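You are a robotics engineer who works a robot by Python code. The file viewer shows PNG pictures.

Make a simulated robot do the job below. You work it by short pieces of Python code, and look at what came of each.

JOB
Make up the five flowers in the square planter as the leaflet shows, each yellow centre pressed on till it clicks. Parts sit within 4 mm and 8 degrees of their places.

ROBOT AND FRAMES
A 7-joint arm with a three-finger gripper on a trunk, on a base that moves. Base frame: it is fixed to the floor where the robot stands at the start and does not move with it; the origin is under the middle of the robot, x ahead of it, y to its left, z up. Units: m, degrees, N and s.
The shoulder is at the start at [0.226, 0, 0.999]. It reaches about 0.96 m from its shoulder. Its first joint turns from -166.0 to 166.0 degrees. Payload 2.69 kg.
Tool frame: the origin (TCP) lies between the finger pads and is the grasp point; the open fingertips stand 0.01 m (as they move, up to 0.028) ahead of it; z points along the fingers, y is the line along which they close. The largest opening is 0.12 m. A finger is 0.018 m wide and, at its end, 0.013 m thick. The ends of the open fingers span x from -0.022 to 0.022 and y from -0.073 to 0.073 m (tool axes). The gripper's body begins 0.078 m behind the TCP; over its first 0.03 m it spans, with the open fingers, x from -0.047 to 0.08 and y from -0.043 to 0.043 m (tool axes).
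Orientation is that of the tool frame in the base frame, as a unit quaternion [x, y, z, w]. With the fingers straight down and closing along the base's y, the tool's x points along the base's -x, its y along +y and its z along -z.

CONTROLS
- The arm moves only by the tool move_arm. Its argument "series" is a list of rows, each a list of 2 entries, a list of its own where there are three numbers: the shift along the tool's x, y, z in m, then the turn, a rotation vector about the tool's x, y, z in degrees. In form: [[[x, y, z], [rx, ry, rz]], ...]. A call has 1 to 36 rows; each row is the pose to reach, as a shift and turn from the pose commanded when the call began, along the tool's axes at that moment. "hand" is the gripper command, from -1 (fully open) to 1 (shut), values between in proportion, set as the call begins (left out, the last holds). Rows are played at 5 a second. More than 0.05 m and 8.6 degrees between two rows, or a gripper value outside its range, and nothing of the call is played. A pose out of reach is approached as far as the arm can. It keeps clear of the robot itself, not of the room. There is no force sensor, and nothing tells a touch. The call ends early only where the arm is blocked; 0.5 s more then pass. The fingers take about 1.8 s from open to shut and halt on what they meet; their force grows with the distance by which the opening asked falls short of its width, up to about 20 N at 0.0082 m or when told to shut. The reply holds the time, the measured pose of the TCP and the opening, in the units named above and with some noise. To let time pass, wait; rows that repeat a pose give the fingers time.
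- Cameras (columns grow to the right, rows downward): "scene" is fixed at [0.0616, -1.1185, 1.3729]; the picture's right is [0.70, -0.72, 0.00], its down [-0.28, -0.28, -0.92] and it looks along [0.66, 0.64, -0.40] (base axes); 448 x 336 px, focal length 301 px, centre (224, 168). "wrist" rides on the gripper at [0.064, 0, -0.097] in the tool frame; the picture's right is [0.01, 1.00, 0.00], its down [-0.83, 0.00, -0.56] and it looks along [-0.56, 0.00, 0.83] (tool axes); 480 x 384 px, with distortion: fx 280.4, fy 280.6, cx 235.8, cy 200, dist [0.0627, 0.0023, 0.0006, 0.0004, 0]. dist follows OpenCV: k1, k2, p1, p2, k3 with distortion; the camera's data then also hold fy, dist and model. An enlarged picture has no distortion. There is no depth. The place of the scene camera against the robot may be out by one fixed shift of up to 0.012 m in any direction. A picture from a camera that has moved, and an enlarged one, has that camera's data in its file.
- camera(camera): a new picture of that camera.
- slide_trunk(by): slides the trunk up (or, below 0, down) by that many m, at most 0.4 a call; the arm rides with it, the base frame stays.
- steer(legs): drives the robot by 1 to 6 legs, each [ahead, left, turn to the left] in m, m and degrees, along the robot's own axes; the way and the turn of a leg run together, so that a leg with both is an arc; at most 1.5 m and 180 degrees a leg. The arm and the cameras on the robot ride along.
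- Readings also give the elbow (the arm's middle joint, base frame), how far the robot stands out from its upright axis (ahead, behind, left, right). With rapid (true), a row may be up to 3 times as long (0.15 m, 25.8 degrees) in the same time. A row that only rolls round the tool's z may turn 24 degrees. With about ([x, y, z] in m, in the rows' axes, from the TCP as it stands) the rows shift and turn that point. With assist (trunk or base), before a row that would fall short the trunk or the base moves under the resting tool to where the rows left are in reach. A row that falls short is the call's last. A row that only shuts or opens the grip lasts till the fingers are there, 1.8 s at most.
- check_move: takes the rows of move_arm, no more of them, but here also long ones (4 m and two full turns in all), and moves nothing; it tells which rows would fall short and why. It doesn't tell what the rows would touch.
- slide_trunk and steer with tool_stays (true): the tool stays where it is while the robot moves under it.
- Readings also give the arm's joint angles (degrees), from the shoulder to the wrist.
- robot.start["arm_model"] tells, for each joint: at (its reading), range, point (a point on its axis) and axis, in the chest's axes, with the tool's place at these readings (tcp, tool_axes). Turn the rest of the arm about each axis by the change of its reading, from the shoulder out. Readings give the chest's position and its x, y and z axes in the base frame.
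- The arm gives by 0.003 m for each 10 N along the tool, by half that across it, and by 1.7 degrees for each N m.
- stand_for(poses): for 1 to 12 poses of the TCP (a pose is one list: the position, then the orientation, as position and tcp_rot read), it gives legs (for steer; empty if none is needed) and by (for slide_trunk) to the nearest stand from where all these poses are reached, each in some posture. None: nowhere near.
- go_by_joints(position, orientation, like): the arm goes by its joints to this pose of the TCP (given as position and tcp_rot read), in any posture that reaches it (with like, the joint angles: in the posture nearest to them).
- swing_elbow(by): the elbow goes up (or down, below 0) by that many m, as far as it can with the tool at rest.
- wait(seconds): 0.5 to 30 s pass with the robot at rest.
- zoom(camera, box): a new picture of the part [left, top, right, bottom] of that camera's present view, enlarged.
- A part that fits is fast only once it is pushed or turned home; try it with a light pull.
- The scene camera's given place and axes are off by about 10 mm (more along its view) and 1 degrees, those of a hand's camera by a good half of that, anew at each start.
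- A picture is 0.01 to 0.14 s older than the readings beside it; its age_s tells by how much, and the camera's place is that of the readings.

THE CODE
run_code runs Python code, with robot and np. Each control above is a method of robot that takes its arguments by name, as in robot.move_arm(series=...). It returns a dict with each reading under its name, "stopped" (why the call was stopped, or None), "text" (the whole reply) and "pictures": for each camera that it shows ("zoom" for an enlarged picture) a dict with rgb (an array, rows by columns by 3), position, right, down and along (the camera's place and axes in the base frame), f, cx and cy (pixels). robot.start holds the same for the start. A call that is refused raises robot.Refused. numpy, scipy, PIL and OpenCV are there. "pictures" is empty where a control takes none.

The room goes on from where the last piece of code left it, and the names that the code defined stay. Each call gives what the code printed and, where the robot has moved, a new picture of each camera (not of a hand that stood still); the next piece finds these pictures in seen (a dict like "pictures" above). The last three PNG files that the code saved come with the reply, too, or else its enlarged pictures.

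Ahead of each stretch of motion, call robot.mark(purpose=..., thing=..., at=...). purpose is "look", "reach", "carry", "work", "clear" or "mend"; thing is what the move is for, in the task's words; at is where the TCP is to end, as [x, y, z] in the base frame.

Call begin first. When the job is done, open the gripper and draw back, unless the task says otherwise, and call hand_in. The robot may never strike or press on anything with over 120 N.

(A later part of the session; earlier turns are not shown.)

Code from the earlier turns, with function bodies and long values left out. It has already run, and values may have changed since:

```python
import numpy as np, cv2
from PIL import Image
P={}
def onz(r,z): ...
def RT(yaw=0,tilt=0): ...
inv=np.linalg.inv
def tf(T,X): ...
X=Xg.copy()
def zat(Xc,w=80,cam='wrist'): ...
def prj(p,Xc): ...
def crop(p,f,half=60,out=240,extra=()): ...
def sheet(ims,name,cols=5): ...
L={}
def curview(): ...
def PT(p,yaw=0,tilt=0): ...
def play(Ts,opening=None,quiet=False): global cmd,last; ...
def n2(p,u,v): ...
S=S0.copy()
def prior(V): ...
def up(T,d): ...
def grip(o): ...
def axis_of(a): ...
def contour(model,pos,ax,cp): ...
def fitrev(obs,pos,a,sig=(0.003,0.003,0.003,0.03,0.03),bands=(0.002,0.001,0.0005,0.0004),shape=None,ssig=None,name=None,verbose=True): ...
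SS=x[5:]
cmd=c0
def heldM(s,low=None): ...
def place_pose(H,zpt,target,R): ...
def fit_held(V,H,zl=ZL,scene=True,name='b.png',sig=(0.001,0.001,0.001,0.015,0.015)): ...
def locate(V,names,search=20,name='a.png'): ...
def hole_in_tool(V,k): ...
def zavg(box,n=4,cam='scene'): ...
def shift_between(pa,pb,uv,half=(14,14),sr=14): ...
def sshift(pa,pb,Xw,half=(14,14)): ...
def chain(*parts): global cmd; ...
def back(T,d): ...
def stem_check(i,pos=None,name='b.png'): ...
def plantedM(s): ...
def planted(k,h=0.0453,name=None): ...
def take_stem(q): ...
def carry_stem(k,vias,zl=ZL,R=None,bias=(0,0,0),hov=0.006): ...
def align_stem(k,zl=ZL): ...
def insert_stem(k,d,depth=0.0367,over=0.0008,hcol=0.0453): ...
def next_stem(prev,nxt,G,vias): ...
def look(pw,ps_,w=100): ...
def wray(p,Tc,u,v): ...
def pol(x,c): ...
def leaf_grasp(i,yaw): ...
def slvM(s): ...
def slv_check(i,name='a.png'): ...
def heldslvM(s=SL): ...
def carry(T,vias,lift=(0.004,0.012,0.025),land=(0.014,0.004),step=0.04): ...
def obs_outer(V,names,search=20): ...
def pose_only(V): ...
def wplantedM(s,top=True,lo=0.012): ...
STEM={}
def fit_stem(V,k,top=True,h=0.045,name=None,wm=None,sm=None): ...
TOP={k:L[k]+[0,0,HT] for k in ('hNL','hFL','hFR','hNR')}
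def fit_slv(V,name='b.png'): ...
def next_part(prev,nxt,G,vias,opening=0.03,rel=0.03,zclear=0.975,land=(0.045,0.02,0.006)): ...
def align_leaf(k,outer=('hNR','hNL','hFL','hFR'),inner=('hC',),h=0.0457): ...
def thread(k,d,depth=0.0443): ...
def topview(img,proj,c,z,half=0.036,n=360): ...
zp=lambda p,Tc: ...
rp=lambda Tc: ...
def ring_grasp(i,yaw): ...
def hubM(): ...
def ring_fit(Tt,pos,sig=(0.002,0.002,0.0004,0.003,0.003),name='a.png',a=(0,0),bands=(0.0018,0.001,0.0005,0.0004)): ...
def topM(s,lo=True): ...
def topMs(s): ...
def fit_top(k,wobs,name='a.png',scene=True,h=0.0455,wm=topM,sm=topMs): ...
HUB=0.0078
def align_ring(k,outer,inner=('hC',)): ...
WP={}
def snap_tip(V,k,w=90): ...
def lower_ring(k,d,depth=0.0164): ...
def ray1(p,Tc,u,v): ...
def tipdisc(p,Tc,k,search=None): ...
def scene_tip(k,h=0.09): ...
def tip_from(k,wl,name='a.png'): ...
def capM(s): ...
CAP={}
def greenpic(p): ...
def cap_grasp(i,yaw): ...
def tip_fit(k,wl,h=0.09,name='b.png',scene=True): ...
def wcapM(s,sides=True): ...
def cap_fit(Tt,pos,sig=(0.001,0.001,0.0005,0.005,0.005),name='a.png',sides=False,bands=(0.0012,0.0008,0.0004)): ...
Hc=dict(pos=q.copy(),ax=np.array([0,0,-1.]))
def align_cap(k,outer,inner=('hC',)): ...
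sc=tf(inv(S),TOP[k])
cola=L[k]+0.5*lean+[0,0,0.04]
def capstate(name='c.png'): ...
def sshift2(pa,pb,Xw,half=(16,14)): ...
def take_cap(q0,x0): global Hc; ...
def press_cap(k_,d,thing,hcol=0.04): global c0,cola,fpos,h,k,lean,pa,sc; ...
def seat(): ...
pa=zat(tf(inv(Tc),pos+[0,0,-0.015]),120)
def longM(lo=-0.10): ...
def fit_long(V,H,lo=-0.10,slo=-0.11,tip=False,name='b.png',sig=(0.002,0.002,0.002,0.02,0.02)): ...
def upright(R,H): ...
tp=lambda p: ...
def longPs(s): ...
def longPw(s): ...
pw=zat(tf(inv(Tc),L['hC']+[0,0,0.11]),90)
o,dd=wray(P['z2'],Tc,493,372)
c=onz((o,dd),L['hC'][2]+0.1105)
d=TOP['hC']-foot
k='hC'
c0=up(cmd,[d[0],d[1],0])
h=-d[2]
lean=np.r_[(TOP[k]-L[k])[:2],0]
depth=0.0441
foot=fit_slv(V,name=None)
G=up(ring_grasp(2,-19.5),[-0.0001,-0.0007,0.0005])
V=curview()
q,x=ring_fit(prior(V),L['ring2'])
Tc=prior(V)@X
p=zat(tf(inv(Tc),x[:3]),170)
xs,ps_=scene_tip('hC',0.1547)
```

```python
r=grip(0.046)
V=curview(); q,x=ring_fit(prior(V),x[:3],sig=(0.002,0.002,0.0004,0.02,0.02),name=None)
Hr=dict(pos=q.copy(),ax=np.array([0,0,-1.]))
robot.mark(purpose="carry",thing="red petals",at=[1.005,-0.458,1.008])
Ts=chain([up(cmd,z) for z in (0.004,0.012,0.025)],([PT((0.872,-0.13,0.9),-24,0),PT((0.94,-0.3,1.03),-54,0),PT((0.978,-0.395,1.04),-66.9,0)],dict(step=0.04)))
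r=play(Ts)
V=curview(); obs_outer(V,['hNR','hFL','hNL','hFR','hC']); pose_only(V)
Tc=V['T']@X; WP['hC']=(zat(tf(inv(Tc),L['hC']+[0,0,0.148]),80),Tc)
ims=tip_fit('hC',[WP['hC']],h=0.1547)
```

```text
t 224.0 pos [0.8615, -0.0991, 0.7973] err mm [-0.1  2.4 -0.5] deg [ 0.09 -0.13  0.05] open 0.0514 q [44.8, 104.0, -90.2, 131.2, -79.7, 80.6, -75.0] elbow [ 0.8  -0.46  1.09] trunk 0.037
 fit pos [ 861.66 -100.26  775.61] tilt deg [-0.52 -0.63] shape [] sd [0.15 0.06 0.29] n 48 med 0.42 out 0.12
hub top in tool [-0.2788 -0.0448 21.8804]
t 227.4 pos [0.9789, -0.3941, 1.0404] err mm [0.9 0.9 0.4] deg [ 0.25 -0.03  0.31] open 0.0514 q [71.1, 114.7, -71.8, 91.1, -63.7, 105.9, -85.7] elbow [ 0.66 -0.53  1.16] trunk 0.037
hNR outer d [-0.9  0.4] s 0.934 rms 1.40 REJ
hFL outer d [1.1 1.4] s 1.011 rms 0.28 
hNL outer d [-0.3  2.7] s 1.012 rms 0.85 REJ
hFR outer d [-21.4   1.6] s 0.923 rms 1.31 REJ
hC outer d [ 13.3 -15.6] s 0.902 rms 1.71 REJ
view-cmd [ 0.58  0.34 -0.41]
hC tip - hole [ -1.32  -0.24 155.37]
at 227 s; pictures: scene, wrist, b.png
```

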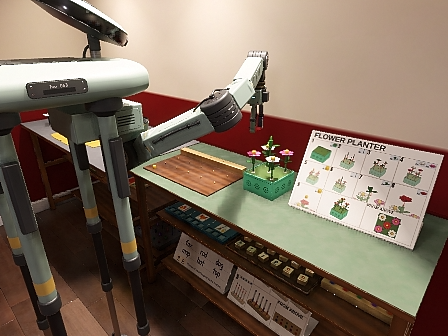

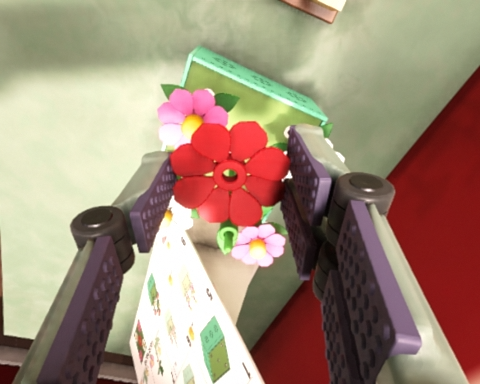

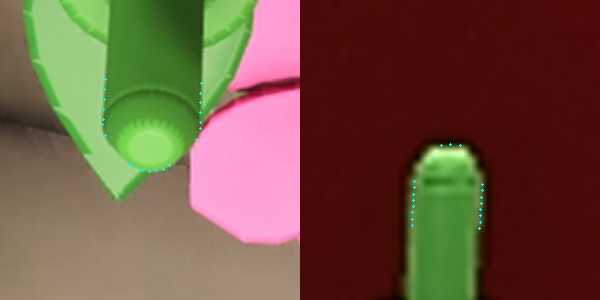

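```python
T=place_pose(Hr,-HUB,TOP['hC']+[-0.0005,-0.0003,0.0055],RT(-66.9,0))
r=play(chain(([up(T,[-0.003,0.008,0.008])],dict(step=0.03)),[up(T,0.002),T]))
V,d=align_ring('hC',('hC','hFL','hNR'),inner=())
```

```text
t 229.0 pos [1.0055, -0.4575, 1.0303] err mm [ 2.2  0.9 -0. ] deg [ 0.1  -0.06 -0.1 ] open 0.0514 q [69.8, 112.7, -75.1, 81.2, -68.7, 107.0, -95.4] elbow [ 0.67 -0.53  1.15] trunk 0.037
hC outer d [ 0.3 -2.8] s 1.005 rms 0.27 
hFL outer d [ 1.4 -5.2] s 0.977 rms 0.99 REJ
hNR outer d [-0.3 -2. ] s 1.003 rms 0.41 
view-cmd [ 1.39  0.81 -0.11]
 fit pos [1004.88 -457.77 1008.17] tilt deg [-0.07  0.7 ] shape [] sd [0.06 0.16 0.31] n 48 med 0.54 out 0.25
hub top in tool [-0.2888  0.0072 22.0343]
tip - foot [-0.9708 -0.4711 -5.2364]
at 229 s; pictures: scene, wrist, c.png
```

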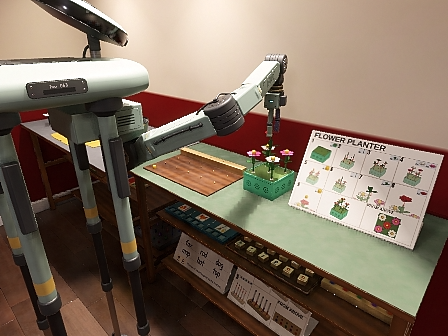

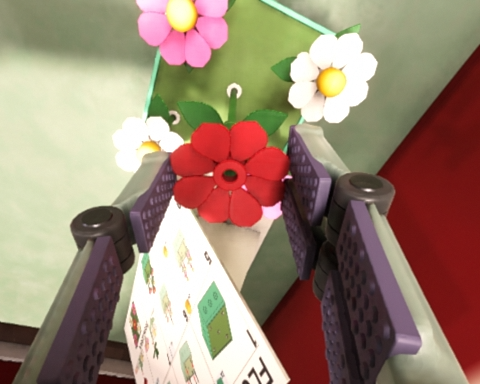

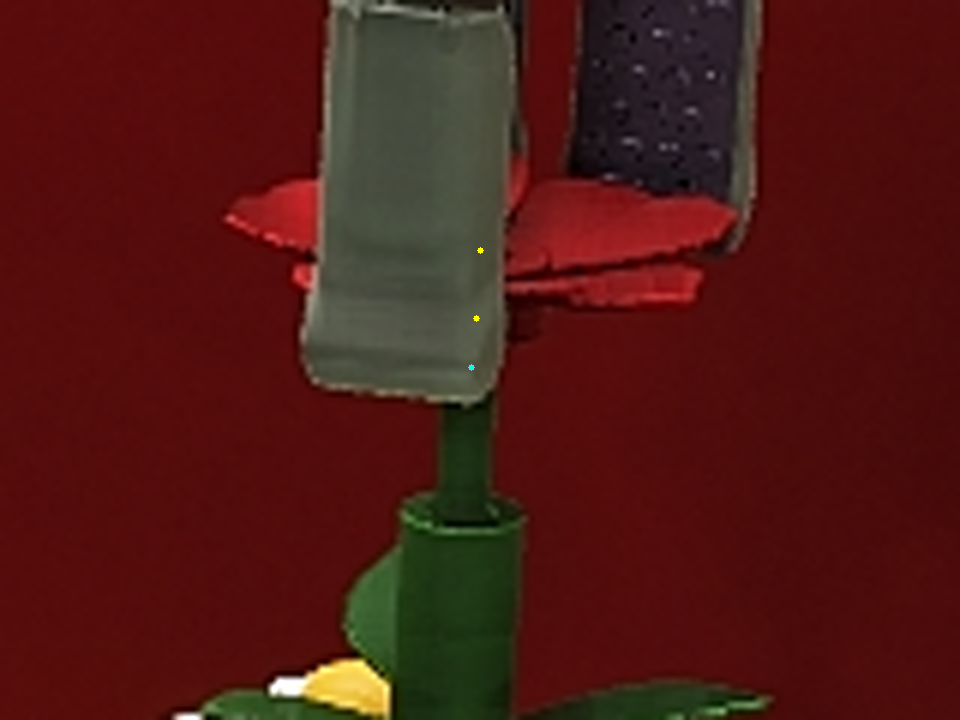

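```python
k='hC'; c0=up(cmd,[d[0],d[1],0]); h=-d[2]; lean=np.r_[(TOP[k]-L[k])[:2],0]; depth=0.0166
r=play([up(c0,-0.0005),up(c0,-h*0.6),up(c0,-h-0.001),up(c0,-h-0.005)]+[up(c0,-f*lean-[0,0,h+z]) for f,z in ((0.4,0.010),(0.8,depth-0.002),(0.9,depth))])
V=curview(); obs_outer(V,['hNR','hFL','hC']); pose_only(V)
q,x=ring_fit(V['T'],tf(V['T'],Hr['pos']),sig=(0.001,0.001,0.0003,0.01,0.01),name=None); print('hub top - hole',(x[:3]-L['hC'])*1000)
look(TOP[k]-[0,0,0.008],TOP[k]-[0,0,0.03],130)
```

```text
t 230.6 pos [1.003, -0.457, 1.0081] err mm [-0.6  1.6 -0.4] deg [ 0.1  -0.06 -0.1 ] open 0.0514 q [70.7, 111.1, -75.9, 83.8, -69.7, 105.3, -94.6] elbow [ 0.67 -0.53  1.14] trunk 0.037
hNR outer d [-0.6 -4.3] s 1.009 rms 1.40 REJ
hFL outer d [-0.9 -5.6] s 1.012 rms 0.68 REJ
hC outer d [ 0.1 -5.6] s 1.003 rms 0.28 
view-cmd [ 0.34  0.49 -0.45]
 fit pos [1004.06 -458.35  986.12] tilt deg [-0.14  0.61] shape [] sd [0.06 0.13 0.26] n 44 med 0.55 out 0.09
hub top in tool [-0.282 -0.003 21.902]
hub top - hole [ -1.1794  -0.2498 146.3692]
at 231 s; pictures: scene, wrist, c.png
```

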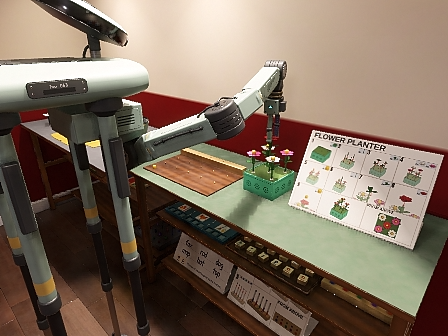

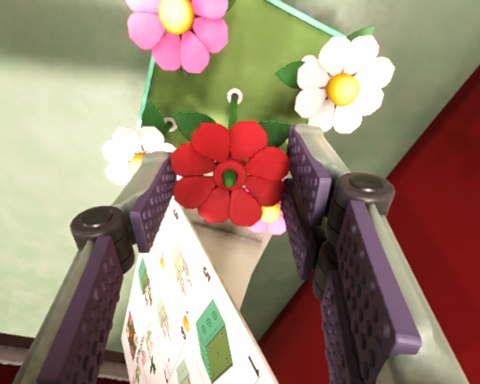

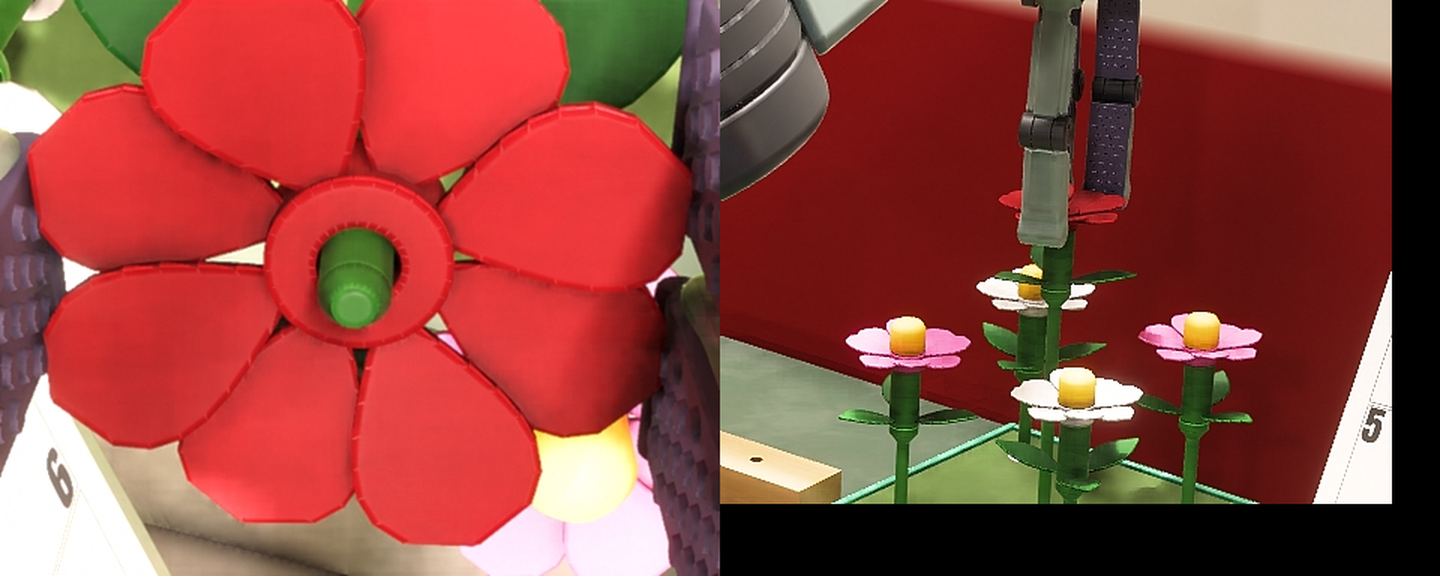

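```python
G=up(cap_grasp(0,-44.4),[0.0,-0.0007,0.001])
robot.mark(purpose="clear",thing="red petals",at=[1.004,-0.455,1.04])
play([up(cmd,0.0004)],0.064)
play([up(cmd,0.01),up(cmd,0.023),up(cmd,[-0.003,0.005,0.032])])
robot.mark(purpose="reach",thing="last yellow centre",at=G[:3,3].tolist())
Ts=chain(([PT((0.935,-0.31,1.02),-60,0),PT((0.798,0.03,0.89),-46,0),up(G,0.04)],dict(step=0.04)),[up(G,0.018),up(G,0.005),G])
r=play(Ts,0.026)
V=curview(); q,x=cap_fit(prior(V),CAP[0],sig=(0.002,0.002,0.0004,0.002,0.002),sides=True,bands=(0.0025,0.0015,0.0008,0.0004))
xs,ps_=scene_tip('hC',0.1547); print('scene',(xs-L['hC'])*1000)
Image.fromarray(ps_['rgb']).resize((896,672),Image.LANCZOS).save('c.png')
```

```text
t 231.1 pos [1.0046, -0.4581, 1.0084] err mm [ 1.   0.5 -0.5] deg [ 0.1  -0.06 -0.1 ] open 0.0639 q [70.8, 111.0, -75.9, 83.9, -69.7, 105.2, -94.6] elbow [ 0.67 -0.53  1.14] trunk 0.037
t 232.2 pos [1.0004, -0.453, 1.0386] err mm [-0.2  0.6 -2.3] deg [ 0.1  -0.06 -0.1 ] open 0.0639 q [70.1, 114.1, -74.9, 81.2, -67.3, 107.3, -95.2] elbow [ 0.67 -0.53  1.16] trunk 0.037
t 236.5 pos [0.7816, 0.0615, 0.8009] err mm [-1.   0.3  0.8] deg [-0.26 -0.02  0.09] open 0.0261 q [14.2, 104.2, -91.4, 125.4, -78.9, 80.9, -25.6] elbow [ 0.87 -0.28  1.09] trunk 0.037
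 fit pos [782.74  62.45 767.47] tilt deg [-0.01  0.  ] shape [] sd [0.08 0.08 0.21] n 36 med 0.11 out 0.00
cap foot in tool [ 0.2582  0.8787 32.7123]
scene [ -3.109   -2.0279 154.6034]
at 237 s; pictures: scene, wrist, a.png, c.png
```

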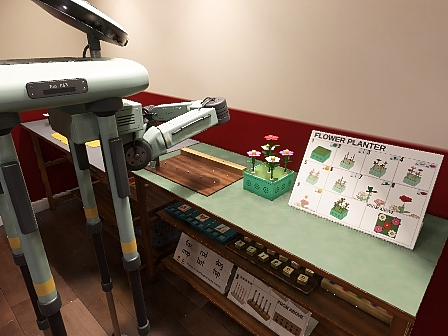

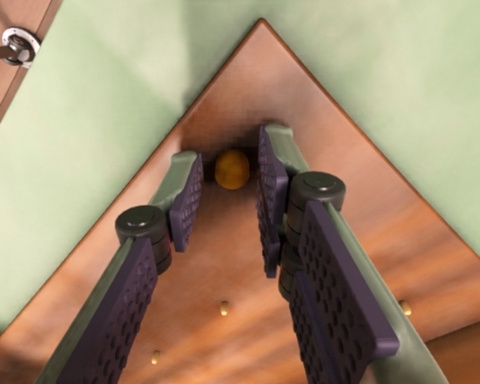

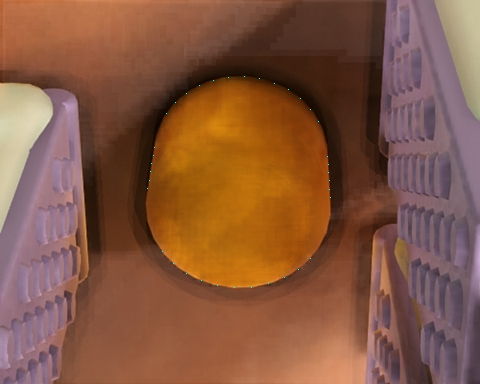

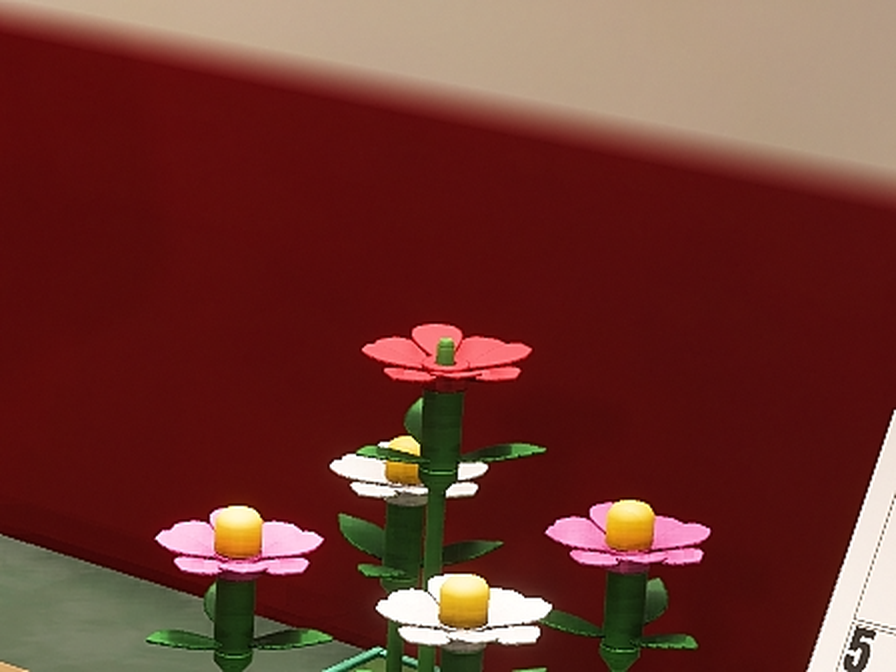

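```python
take_cap(q,x)
robot.mark(purpose="carry",thing="last yellow centre",at=[1.005,-0.458,1.02])
Ts=chain([up(cmd,z) for z in (0.004,0.012,0.025)],([PT((0.798,0.025,0.9),-44.4,0),PT((0.915,-0.31,1.03),-44.4,0),PT((0.966,-0.421,1.044),-44.4,0)],dict(step=0.04)))
r=play(Ts)
V=curview(); obs_outer(V,['hNR','hFL','hNL','hFR']); pose_only(V)
Tc=V['T']@X; WP['hC']=(zat(tf(inv(Tc),L['hC']+[0,0,0.15]),80),Tc)
ims=tip_fit('hC',[WP['hC']],h=0.155)
```

```text
t 237.3 pos [0.7816, 0.0616, 0.801] err mm [-1.   0.4  0.9] deg [-0.17  0.19 -0.16] open 0.015 q [14.2, 104.2, -91.4, 125.4, -78.9, 80.9, -25.6] elbow [ 0.87 -0.28  1.09] trunk 0.037
 fit pos [782.61  62.25 767.54] tilt deg [-0.03 -0.01] shape [] sd [0.07 0.07 0.16] n 24 med 0.17 out 0.00
cap foot in tool [ 0.106   0.5994 32.7353]
t 241.5 pos [0.9663, -0.4192, 1.0429] err mm [ 0.3  1.8 -1.1] deg [ 0.04  0.11 -0.01] open 0.015 q [72.6, 110.7, -67.5, 90.8, -67.4, 110.7, -109.1] elbow [ 0.66 -0.54  1.14] trunk 0.037
hNR outer d [ -4.9 -20.4] s 0.944 rms 1.38 REJ
hFL outer d [ 0.7 -5.4] s 1.001 rms 0.28 
hNL outer d [-18.  -17.1] s 0.896 rms 1.71 REJ
hFR outer d [10.1 -9.9] s 1.024 rms 1.57 REJ
view-cmd [ 0.88  0.53 -0.82]
hC tip - hole [ -0.98  -0.49 155.2 ]
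at 242 s; pictures: scene, wrist, b.png
```

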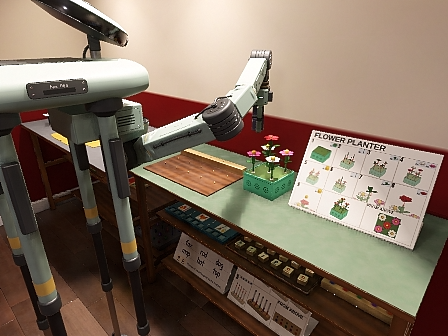

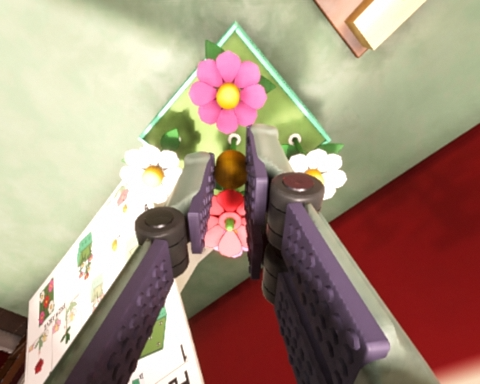

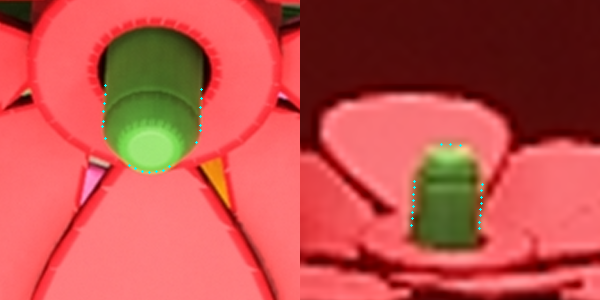

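```python
T=place_pose(Hc,0,TOP['hC']+[-0.0009,-0.0006,0.0044],RT(-44.4,0))
r=play(chain(([up(T,[-0.006,0.006,0.008])],dict(step=0.03)),[up(T,0.002),T]))
V,d=align_cap('hC',('hC','hFL','hNR'),inner=())
```

```text
t 242.7 pos [1.0043, -0.4591, 1.0323] err mm [1.3 0.6 0.2] deg [ 0.    0.   -0.01] open 0.015 q [68.7, 109.7, -71.3, 80.7, -72.4, 110.7, -117.1] elbow [ 0.68 -0.53  1.13] trunk 0.037
hC outer d [-3.5 -1.8] s 0.999 rms 0.28 
hFL outer d [-1.5 -6. ] s 0.907 rms 0.89 REJ
hNR outer d [-0.6 -0.1] s 0.944 rms 0.77 REJ
view-cmd [ 1.34  0.22 -0.01]
 fit pos [1004.74 -458.96  999.47] tilt deg [-0.   -0.03] shape [] sd [0.08 0.09 0.22] n 24 med 0.14 out 0.04
cap foot in tool [ 0.1074  0.6455 32.605 ]
tip - foot [-0.4751  0.3625 -4.5144]
at 243 s; pictures: scene, wrist, c.png
```

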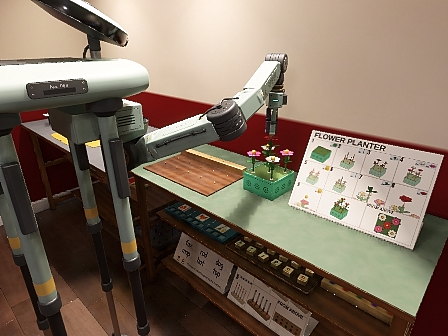

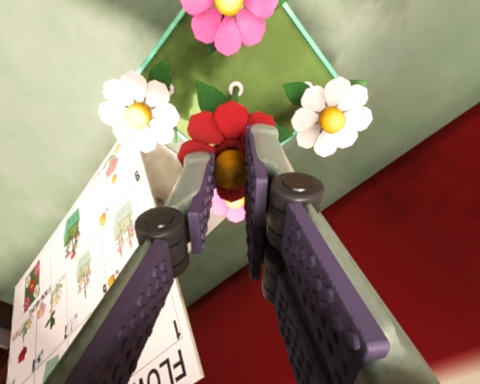

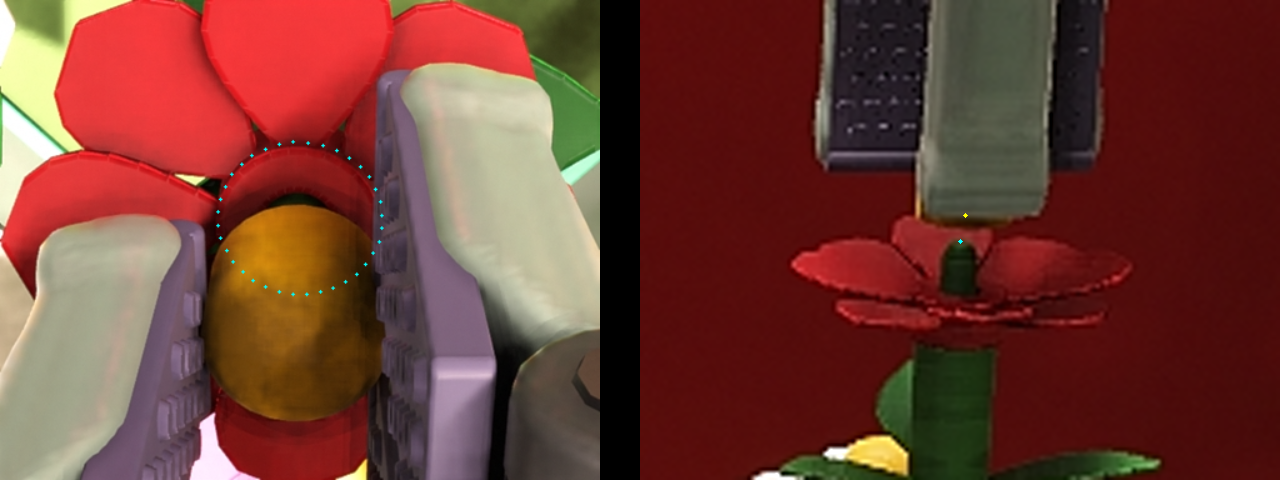

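```python
press_cap('hC',d,"last yellow centre",hcol=0.112)
V=curview(); obs_outer(V,['hC','hFL','hNR']); pose_only(V)
foot=tf(V['T'],Hc['pos']); print('cap foot - hole',(foot-L['hC'])*1000)
Tc=V['T']@X; Image.fromarray(zat(tf(inv(Tc),L['hC']+[0,0,0.01]),80)['rgb']).resize((960,768),Image.LANCZOS).save('b.png')
```

```text
t 244.5 pos [1.0037, -0.4584, 1.0199] err mm [0.4 0.5 4.3] deg [-0.04 -0.11 -0.12] open 0.015 q [69.2, 108.6, -71.8, 82.5, -73.0, 109.5, -116.4] elbow [ 0.68 -0.53  1.12] trunk 0.037
t 245.4 pos [1.0038, -0.4577, 1.0227] err mm [ 0.5  1.2 -0.4] deg [-0.11  0.04 -0.12] open 0.015 q [69.1, 108.9, -71.7, 82.2, -72.8, 109.8, -116.5] elbow [ 0.68 -0.54  1.13] trunk 0.037
cmd depth 4.50 | knuckle dz 2.04 (depth -6.56) side -0.05 q 0.87 | collar dz 2.12 side -0.13 q 0.95
 fit pos [1004.   -457.75  989.95] tilt deg [0.02 0.02] shape [] sd [0.15 0.15 0.36] n 24 med 0.43 out 0.08
cap foot in tool [ 0.4529  0.5965 32.0302]
cap image shift (array([0., 0.]), 0.997599720954895) petal image shift (array([-0.125, -0.25 ]), 0.9956697821617126)
hC outer d [-4.5 -0.7] s 1.003 rms 0.26 
hFL outer d [-4.9 -0.3] s 1.012 rms 0.71 REJ
hNR outer d [-3.8  0.3] s 0.983 rms 0.34 
view-cmd [ 0.97  0.92 -1.  ]
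cap foot - hole [ -0.6038   0.537  149.5784]
at 245 s; pictures: scene, wrist, c.png, a.png, b.png
```

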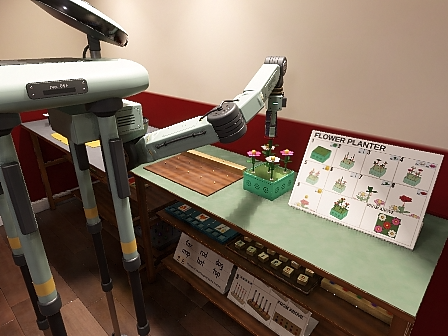

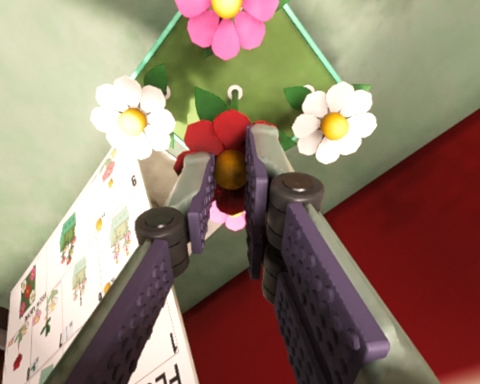

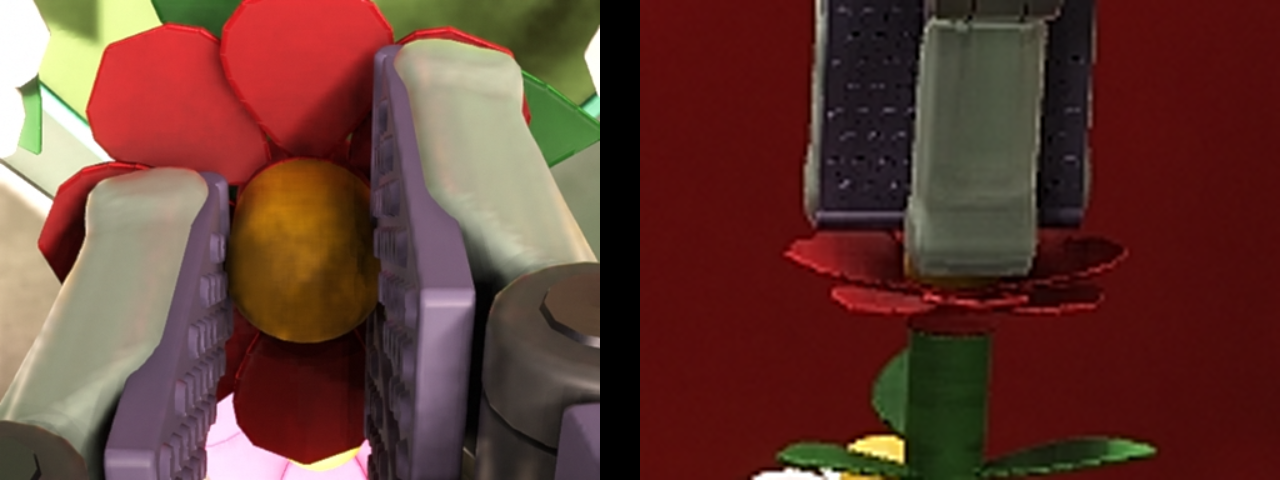

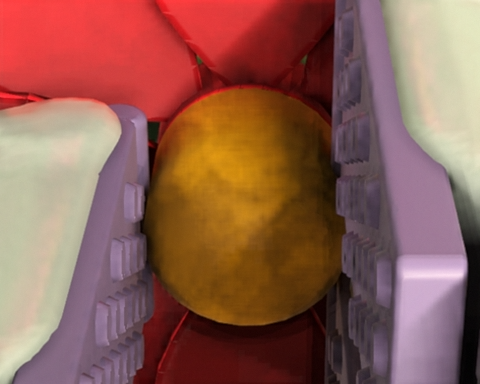

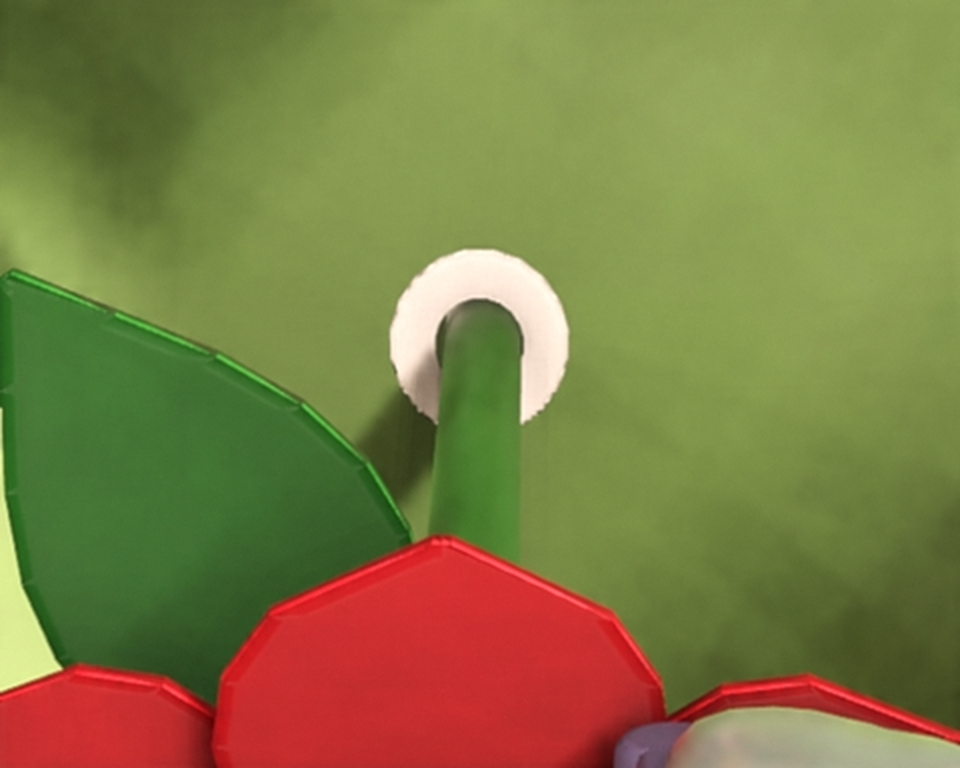

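```python
r=play([up(cmd,[0.0004,-0.0004,-0.0015]),up(cmd,[0.0004,-0.0004,-0.0028])])
pb=zat(sc,75,'scene'); print('collar vs pressed',sshift(pa,pb,cola,(9,7)))
robot.mark(purpose="clear",thing="finished flowers",at=[0.86,-0.41,1.07])
play([up(cmd,0.0004)],0.026)
Ts=chain([up(cmd,0.008),up(cmd,0.02),up(cmd,[-0.008,0.003,0.033])],([PT((0.94,-0.435,1.066),-36,3),PT((0.86,-0.41,1.07),-22,8)],dict(step=0.035)))
r=play(Ts,0.12)
V=curview(); obs_outer(V,['hNR','hFL','hNL','hFR','hC']); pose_only(V)
Tc=V['T']@X
pw=zat(tf(inv(Tc),L['hC']+[0,0,0.09]),220); Image.fromarray(pw['rgb']).resize((1200,960),Image.LANCZOS).save('a.png')
ps_=zat(tf(inv(S),L['hC']+[0,0,0.06]),90,'scene'); Image.fromarray(ps_['rgb']).resize((1344,1008),Image.BICUBIC).save('c.png')
```

```text
t 245.9 pos [1.0048, -0.4587, 1.0195] err mm [ 1.1  0.6 -0.8] deg [ 0.    0.   -0.01] open 0.015 q [69.1, 108.7, -71.9, 82.2, -73.0, 109.7, -116.6] elbow [ 0.68 -0.53  1.12] trunk 0.037
collar vs pressed dz 0.18 side 0.74 q 0.90
t 246.7 pos [1.0048, -0.4586, 1.0196] err mm [ 1.1  0.7 -1.1] deg [-0.15 -0.06 -0.01] open 0.026 q [69.1, 108.7, -71.9, 82.2, -72.9, 109.7, -116.6] elbow [ 0.68 -0.53  1.12] trunk 0.037
t 249.3 pos [0.8609, -0.4084, 1.0689] err mm [ 0.9  1.6 -1.1] deg [-0.11 -0.16 -0.08] open 0.1196 q [90.2, 109.9, -53.0, 112.1, -62.3, 108.7, -124.5] elbow [ 0.55 -0.56  1.14] trunk 0.037
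hNR outer d [-0.1 -5.5] s 1.007 rms 0.29 
hFL outer d [ 1.4 -5.8] s 1.008 rms 0.17 
hNL outer d [ 0.7 -6.5] s 1.014 rms 0.66 REJ
hFR outer d [ 0.9 -5.2] s 1.008 rms 0.23 
hC outer d [11.5  9.8] s 1.010 rms 1.40 REJ
view-cmd [ 1.2   0.46 -0.51]
at 249 s; pictures: scene, wrist, a.png, c.png
```

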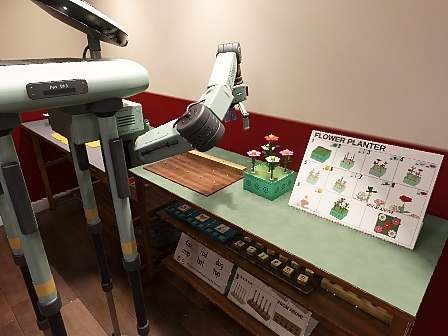

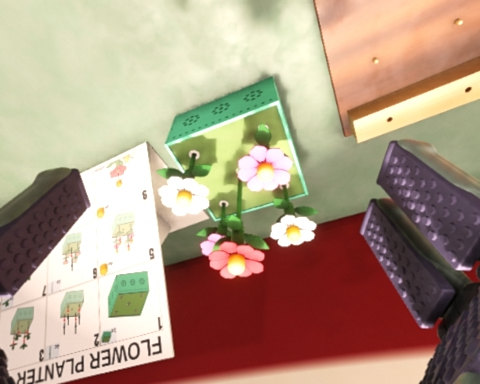

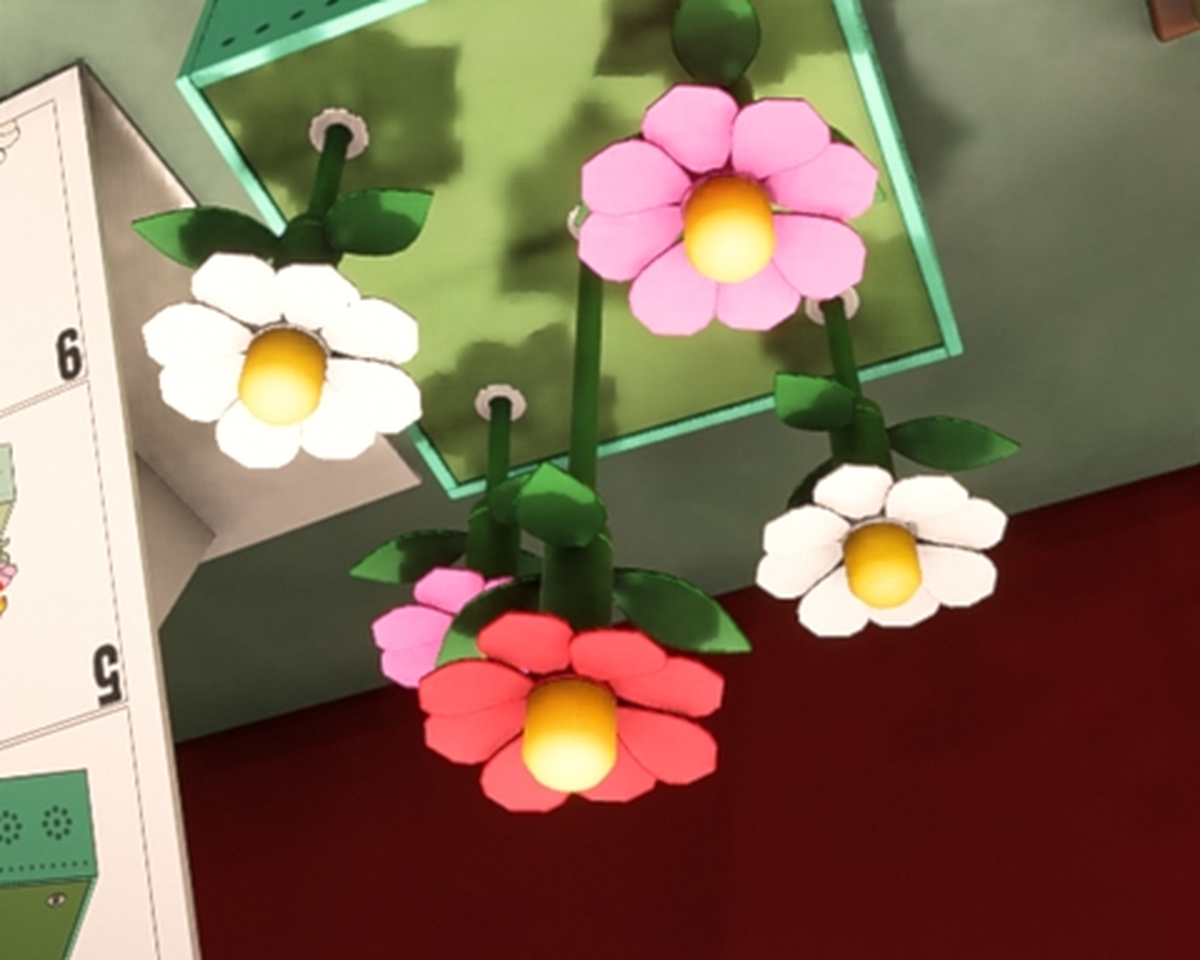

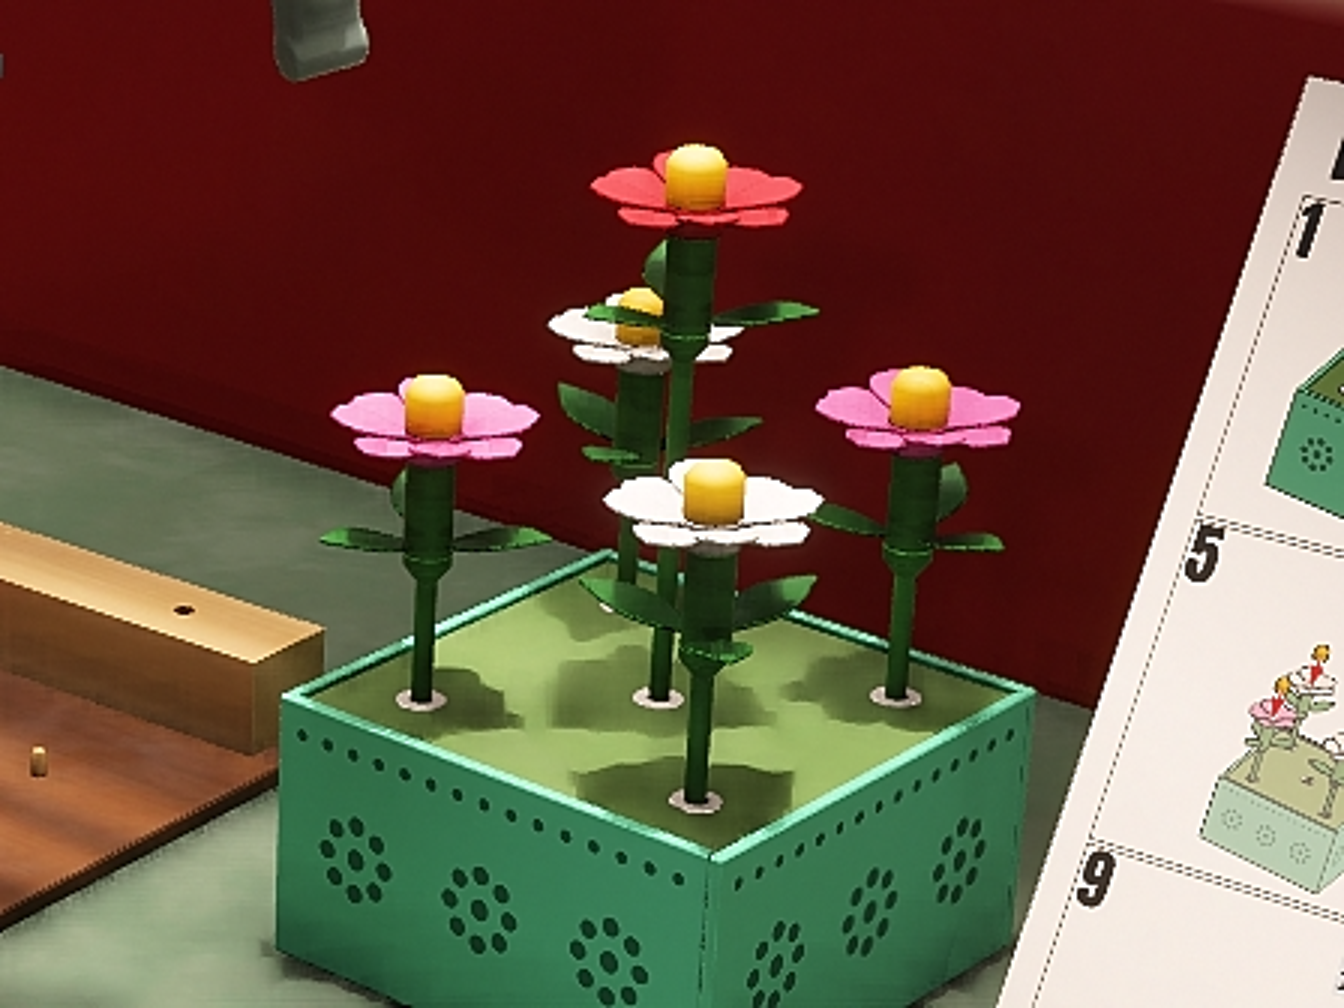

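```python
ims=[]
def capcheck(k,h,wrist=True):
    c=L[k]+[0,0,h]; obs=[]
    if wrist: obs.append((zat(tf(inv(Tc),c+[0,0,0.006]),80),Tc,[('cyl',0.008,0.001,0.009,7),('arc',0.008,0,-60,60,9)]))
    p=zat(tf(inv(S),c),75,'scene'); p['sig']=0.4; obs.append((p,S,[('cyl',0.008,0.003,0.009,7),('arc',0.0045,0.014,140,220,5)]))
    x=fitrev(obs,c,[0,0],sig=(0.003,0.003,0.001 if wrist else 0.0002,0.005,0.005),bands=(0.003,0.002,0.001,0.0005),verbose=False)
    print(k,'centre foot - hole',((x[:3]-L[k])*1000).round(1))
    for p,T_c,m in obs:
        E=prj(p,tf(inv(T_c),contour(m,x[:3],axis_of(x[3:5]),T_c[:3,3])[0])); xc=tf(inv(T_c),x[:3]+[0,0,0.006])
        ims.append(crop(p,dict(c=prj(p,xc)[0],E=np.repeat(E,3,0)),half=0.016*p['f']/xc[2],out=240))
    return x[:3]
CP={k:capcheck(k,h,w) for k,h,w in (('hNL',0.082,True),('hNR',0.082,True),('hFL',0.082,True),('hC',0.147,True),('hFR',0.082,False))}
sheet(ims,'b.png')
tv=[]
for k in ('hNL','hNR','hFL','hC'):
    p=zat(tf(inv(Tc),CP[k]-[0,0,0.01]),130)
    tv.append(topview(p['rgb'],zp(p,Tc),CP[k],CP[k][2]+0.0045,half=0.042,n=340))
for k,angs in (('hNL',45),('hNR',105),('hFL',75),('hC',45)):
    p=zat(tf(inv(Tc),CP[k]-[0,0,0.02]),130); im=topview(p['rgb'],zp(p,Tc),CP[k],CP[k][2]-0.0365+0.0115,half=0.042,n=340)
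    for a in np.radians(angs+0.6+np.array([0,120,240])): cv2.circle(im,(int(170-np.sin(a)*36/42*170),int(170-np.cos(a)*36/42*170)),4,(255,255,0),1)
    tv.append(im)
sheet(tv,'a.png',cols=4)
```

```text
hNL centre foot - hole [-2.6 -2.5 82.5]
hNR centre foot - hole [-1.3  0.  82.4]
hFL centre foot - hole [ 0.7  0.2 82.5]
hC centre foot - hole [ -2.9  -3.2 146.8]
hFR centre foot - hole [ 0.6  0.8 82. ]
at 249 s; pictures: b.png, a.png
```

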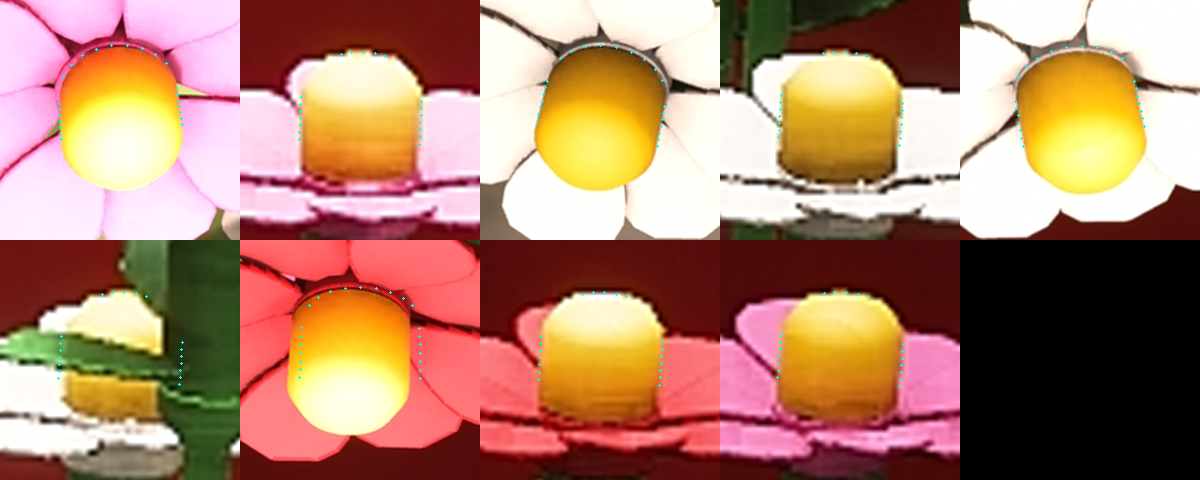

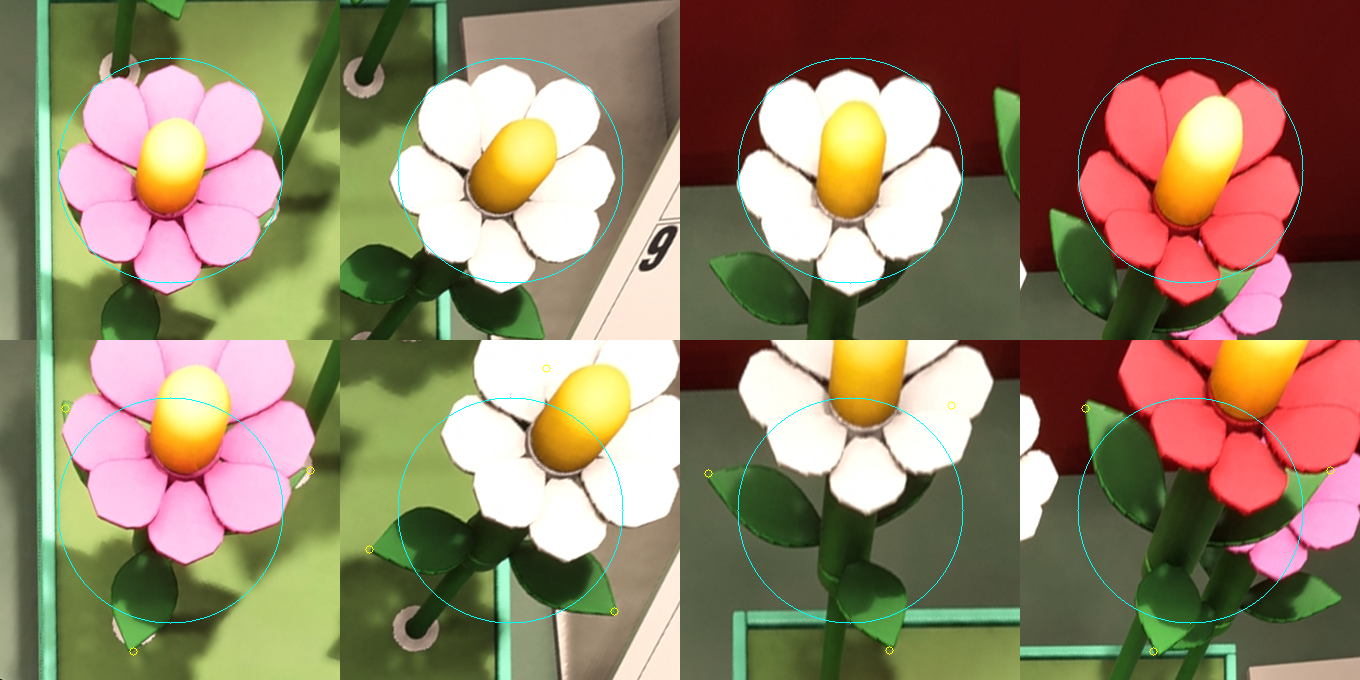

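```python
import inspect
print(CP)
print(cmd)
r=robot.camera(camera='wrist')
print(r['text'])
from PIL import Image
Image.fromarray(r['pictures']['wrist']['rgb']).save('w_now.png')
r2=robot.camera(camera='scene')
Image.fromarray(r2['pictures']['scene']['rgb']).save('s_now.png')
```

```text
{'hNL': array([ 0.9551, -0.414 ,  0.9222]), 'hNR': array([ 0.9573, -0.5056,  0.9221]), 'hFL': array([ 1.0525, -0.4104,  0.9223]), 'hC': array([ 1.0023, -0.4613,  0.9866]), 'hFR': array([ 1.0534, -0.5039,  0.9218])}
[[-0.9182  0.3746  0.129   0.86  ]
 [ 0.371   0.9272 -0.0521 -0.41  ]
 [-0.1392  0.     -0.9903  1.07  ]
 [ 0.      0.      0.      1.    ]]
taken
at 249 s; pictures: w_now.png, s_now.png
```

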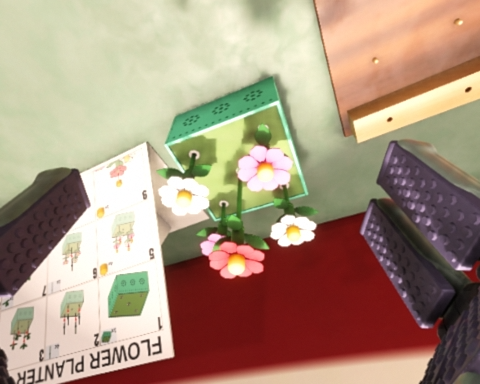

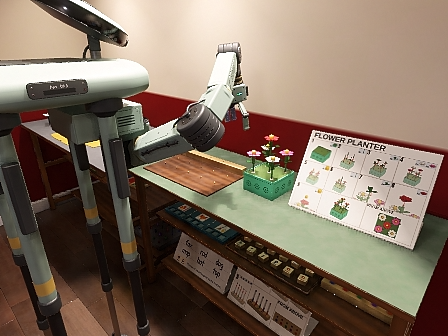

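```python
V=curview(); obs_outer(V,['hNL','hNR','hFL','hFR','hC']); pose_only(V); Tc=V['T']@X
ims=[]
for k,h in [('hC',0.147),('hNL',0.082),('hNR',0.082),('hFL',0.082)]:
    try: print(capcheck(k,h))
    except Exception as e: print(k,e)
sheet(ims,'a.png')
z=robot.zoom(camera='wrist',box=[140,70,340,290])['pictures']['zoom']; Image.fromarray(z['rgb']).resize((1000,int(1000*z['rgb'].shape[0]/z['rgb'].shape[1])),Image.LANCZOS).save('b.png')
z=robot.zoom(camera='scene',box=[285,125,445,255])['pictures']['zoom']; Image.fromarray(z['rgb']).resize((1200,int(1200*z['rgb'].shape[0]/z['rgb'].shape[1])),Image.LANCZOS).save('c.png')
```

```text
hNL outer d [ 0.7 -6.5] s 1.014 rms 0.65 REJ
hNR outer d [-0.1 -5.5] s 1.006 rms 0.29 
hFL outer d [ 1.5 -5.8] s 1.008 rms 0.17 
hFR outer d [ 0.9 -5.2] s 1.008 rms 0.23 
hC outer d [11.5  9.8] s 1.012 rms 1.43 REJ
view-cmd [ 1.2   0.46 -0.51]
hC centre foot - hole [ -2.3  -2.8 146.6]
[ 1.0029 -0.4609  0.9863]
hNL centre foot - hole [-2.6 -2.5 82.5]
[ 0.9551 -0.414   0.9222]
hNR centre foot - hole [-1.3  0.  82.4]
[ 0.9573 -0.5056  0.9221]
hFL centre foot - hole [ 0.9  0.2 82.4]
[ 1.0527 -0.4104  0.9222]
at 249 s; pictures: a.png, b.png, c.png
```

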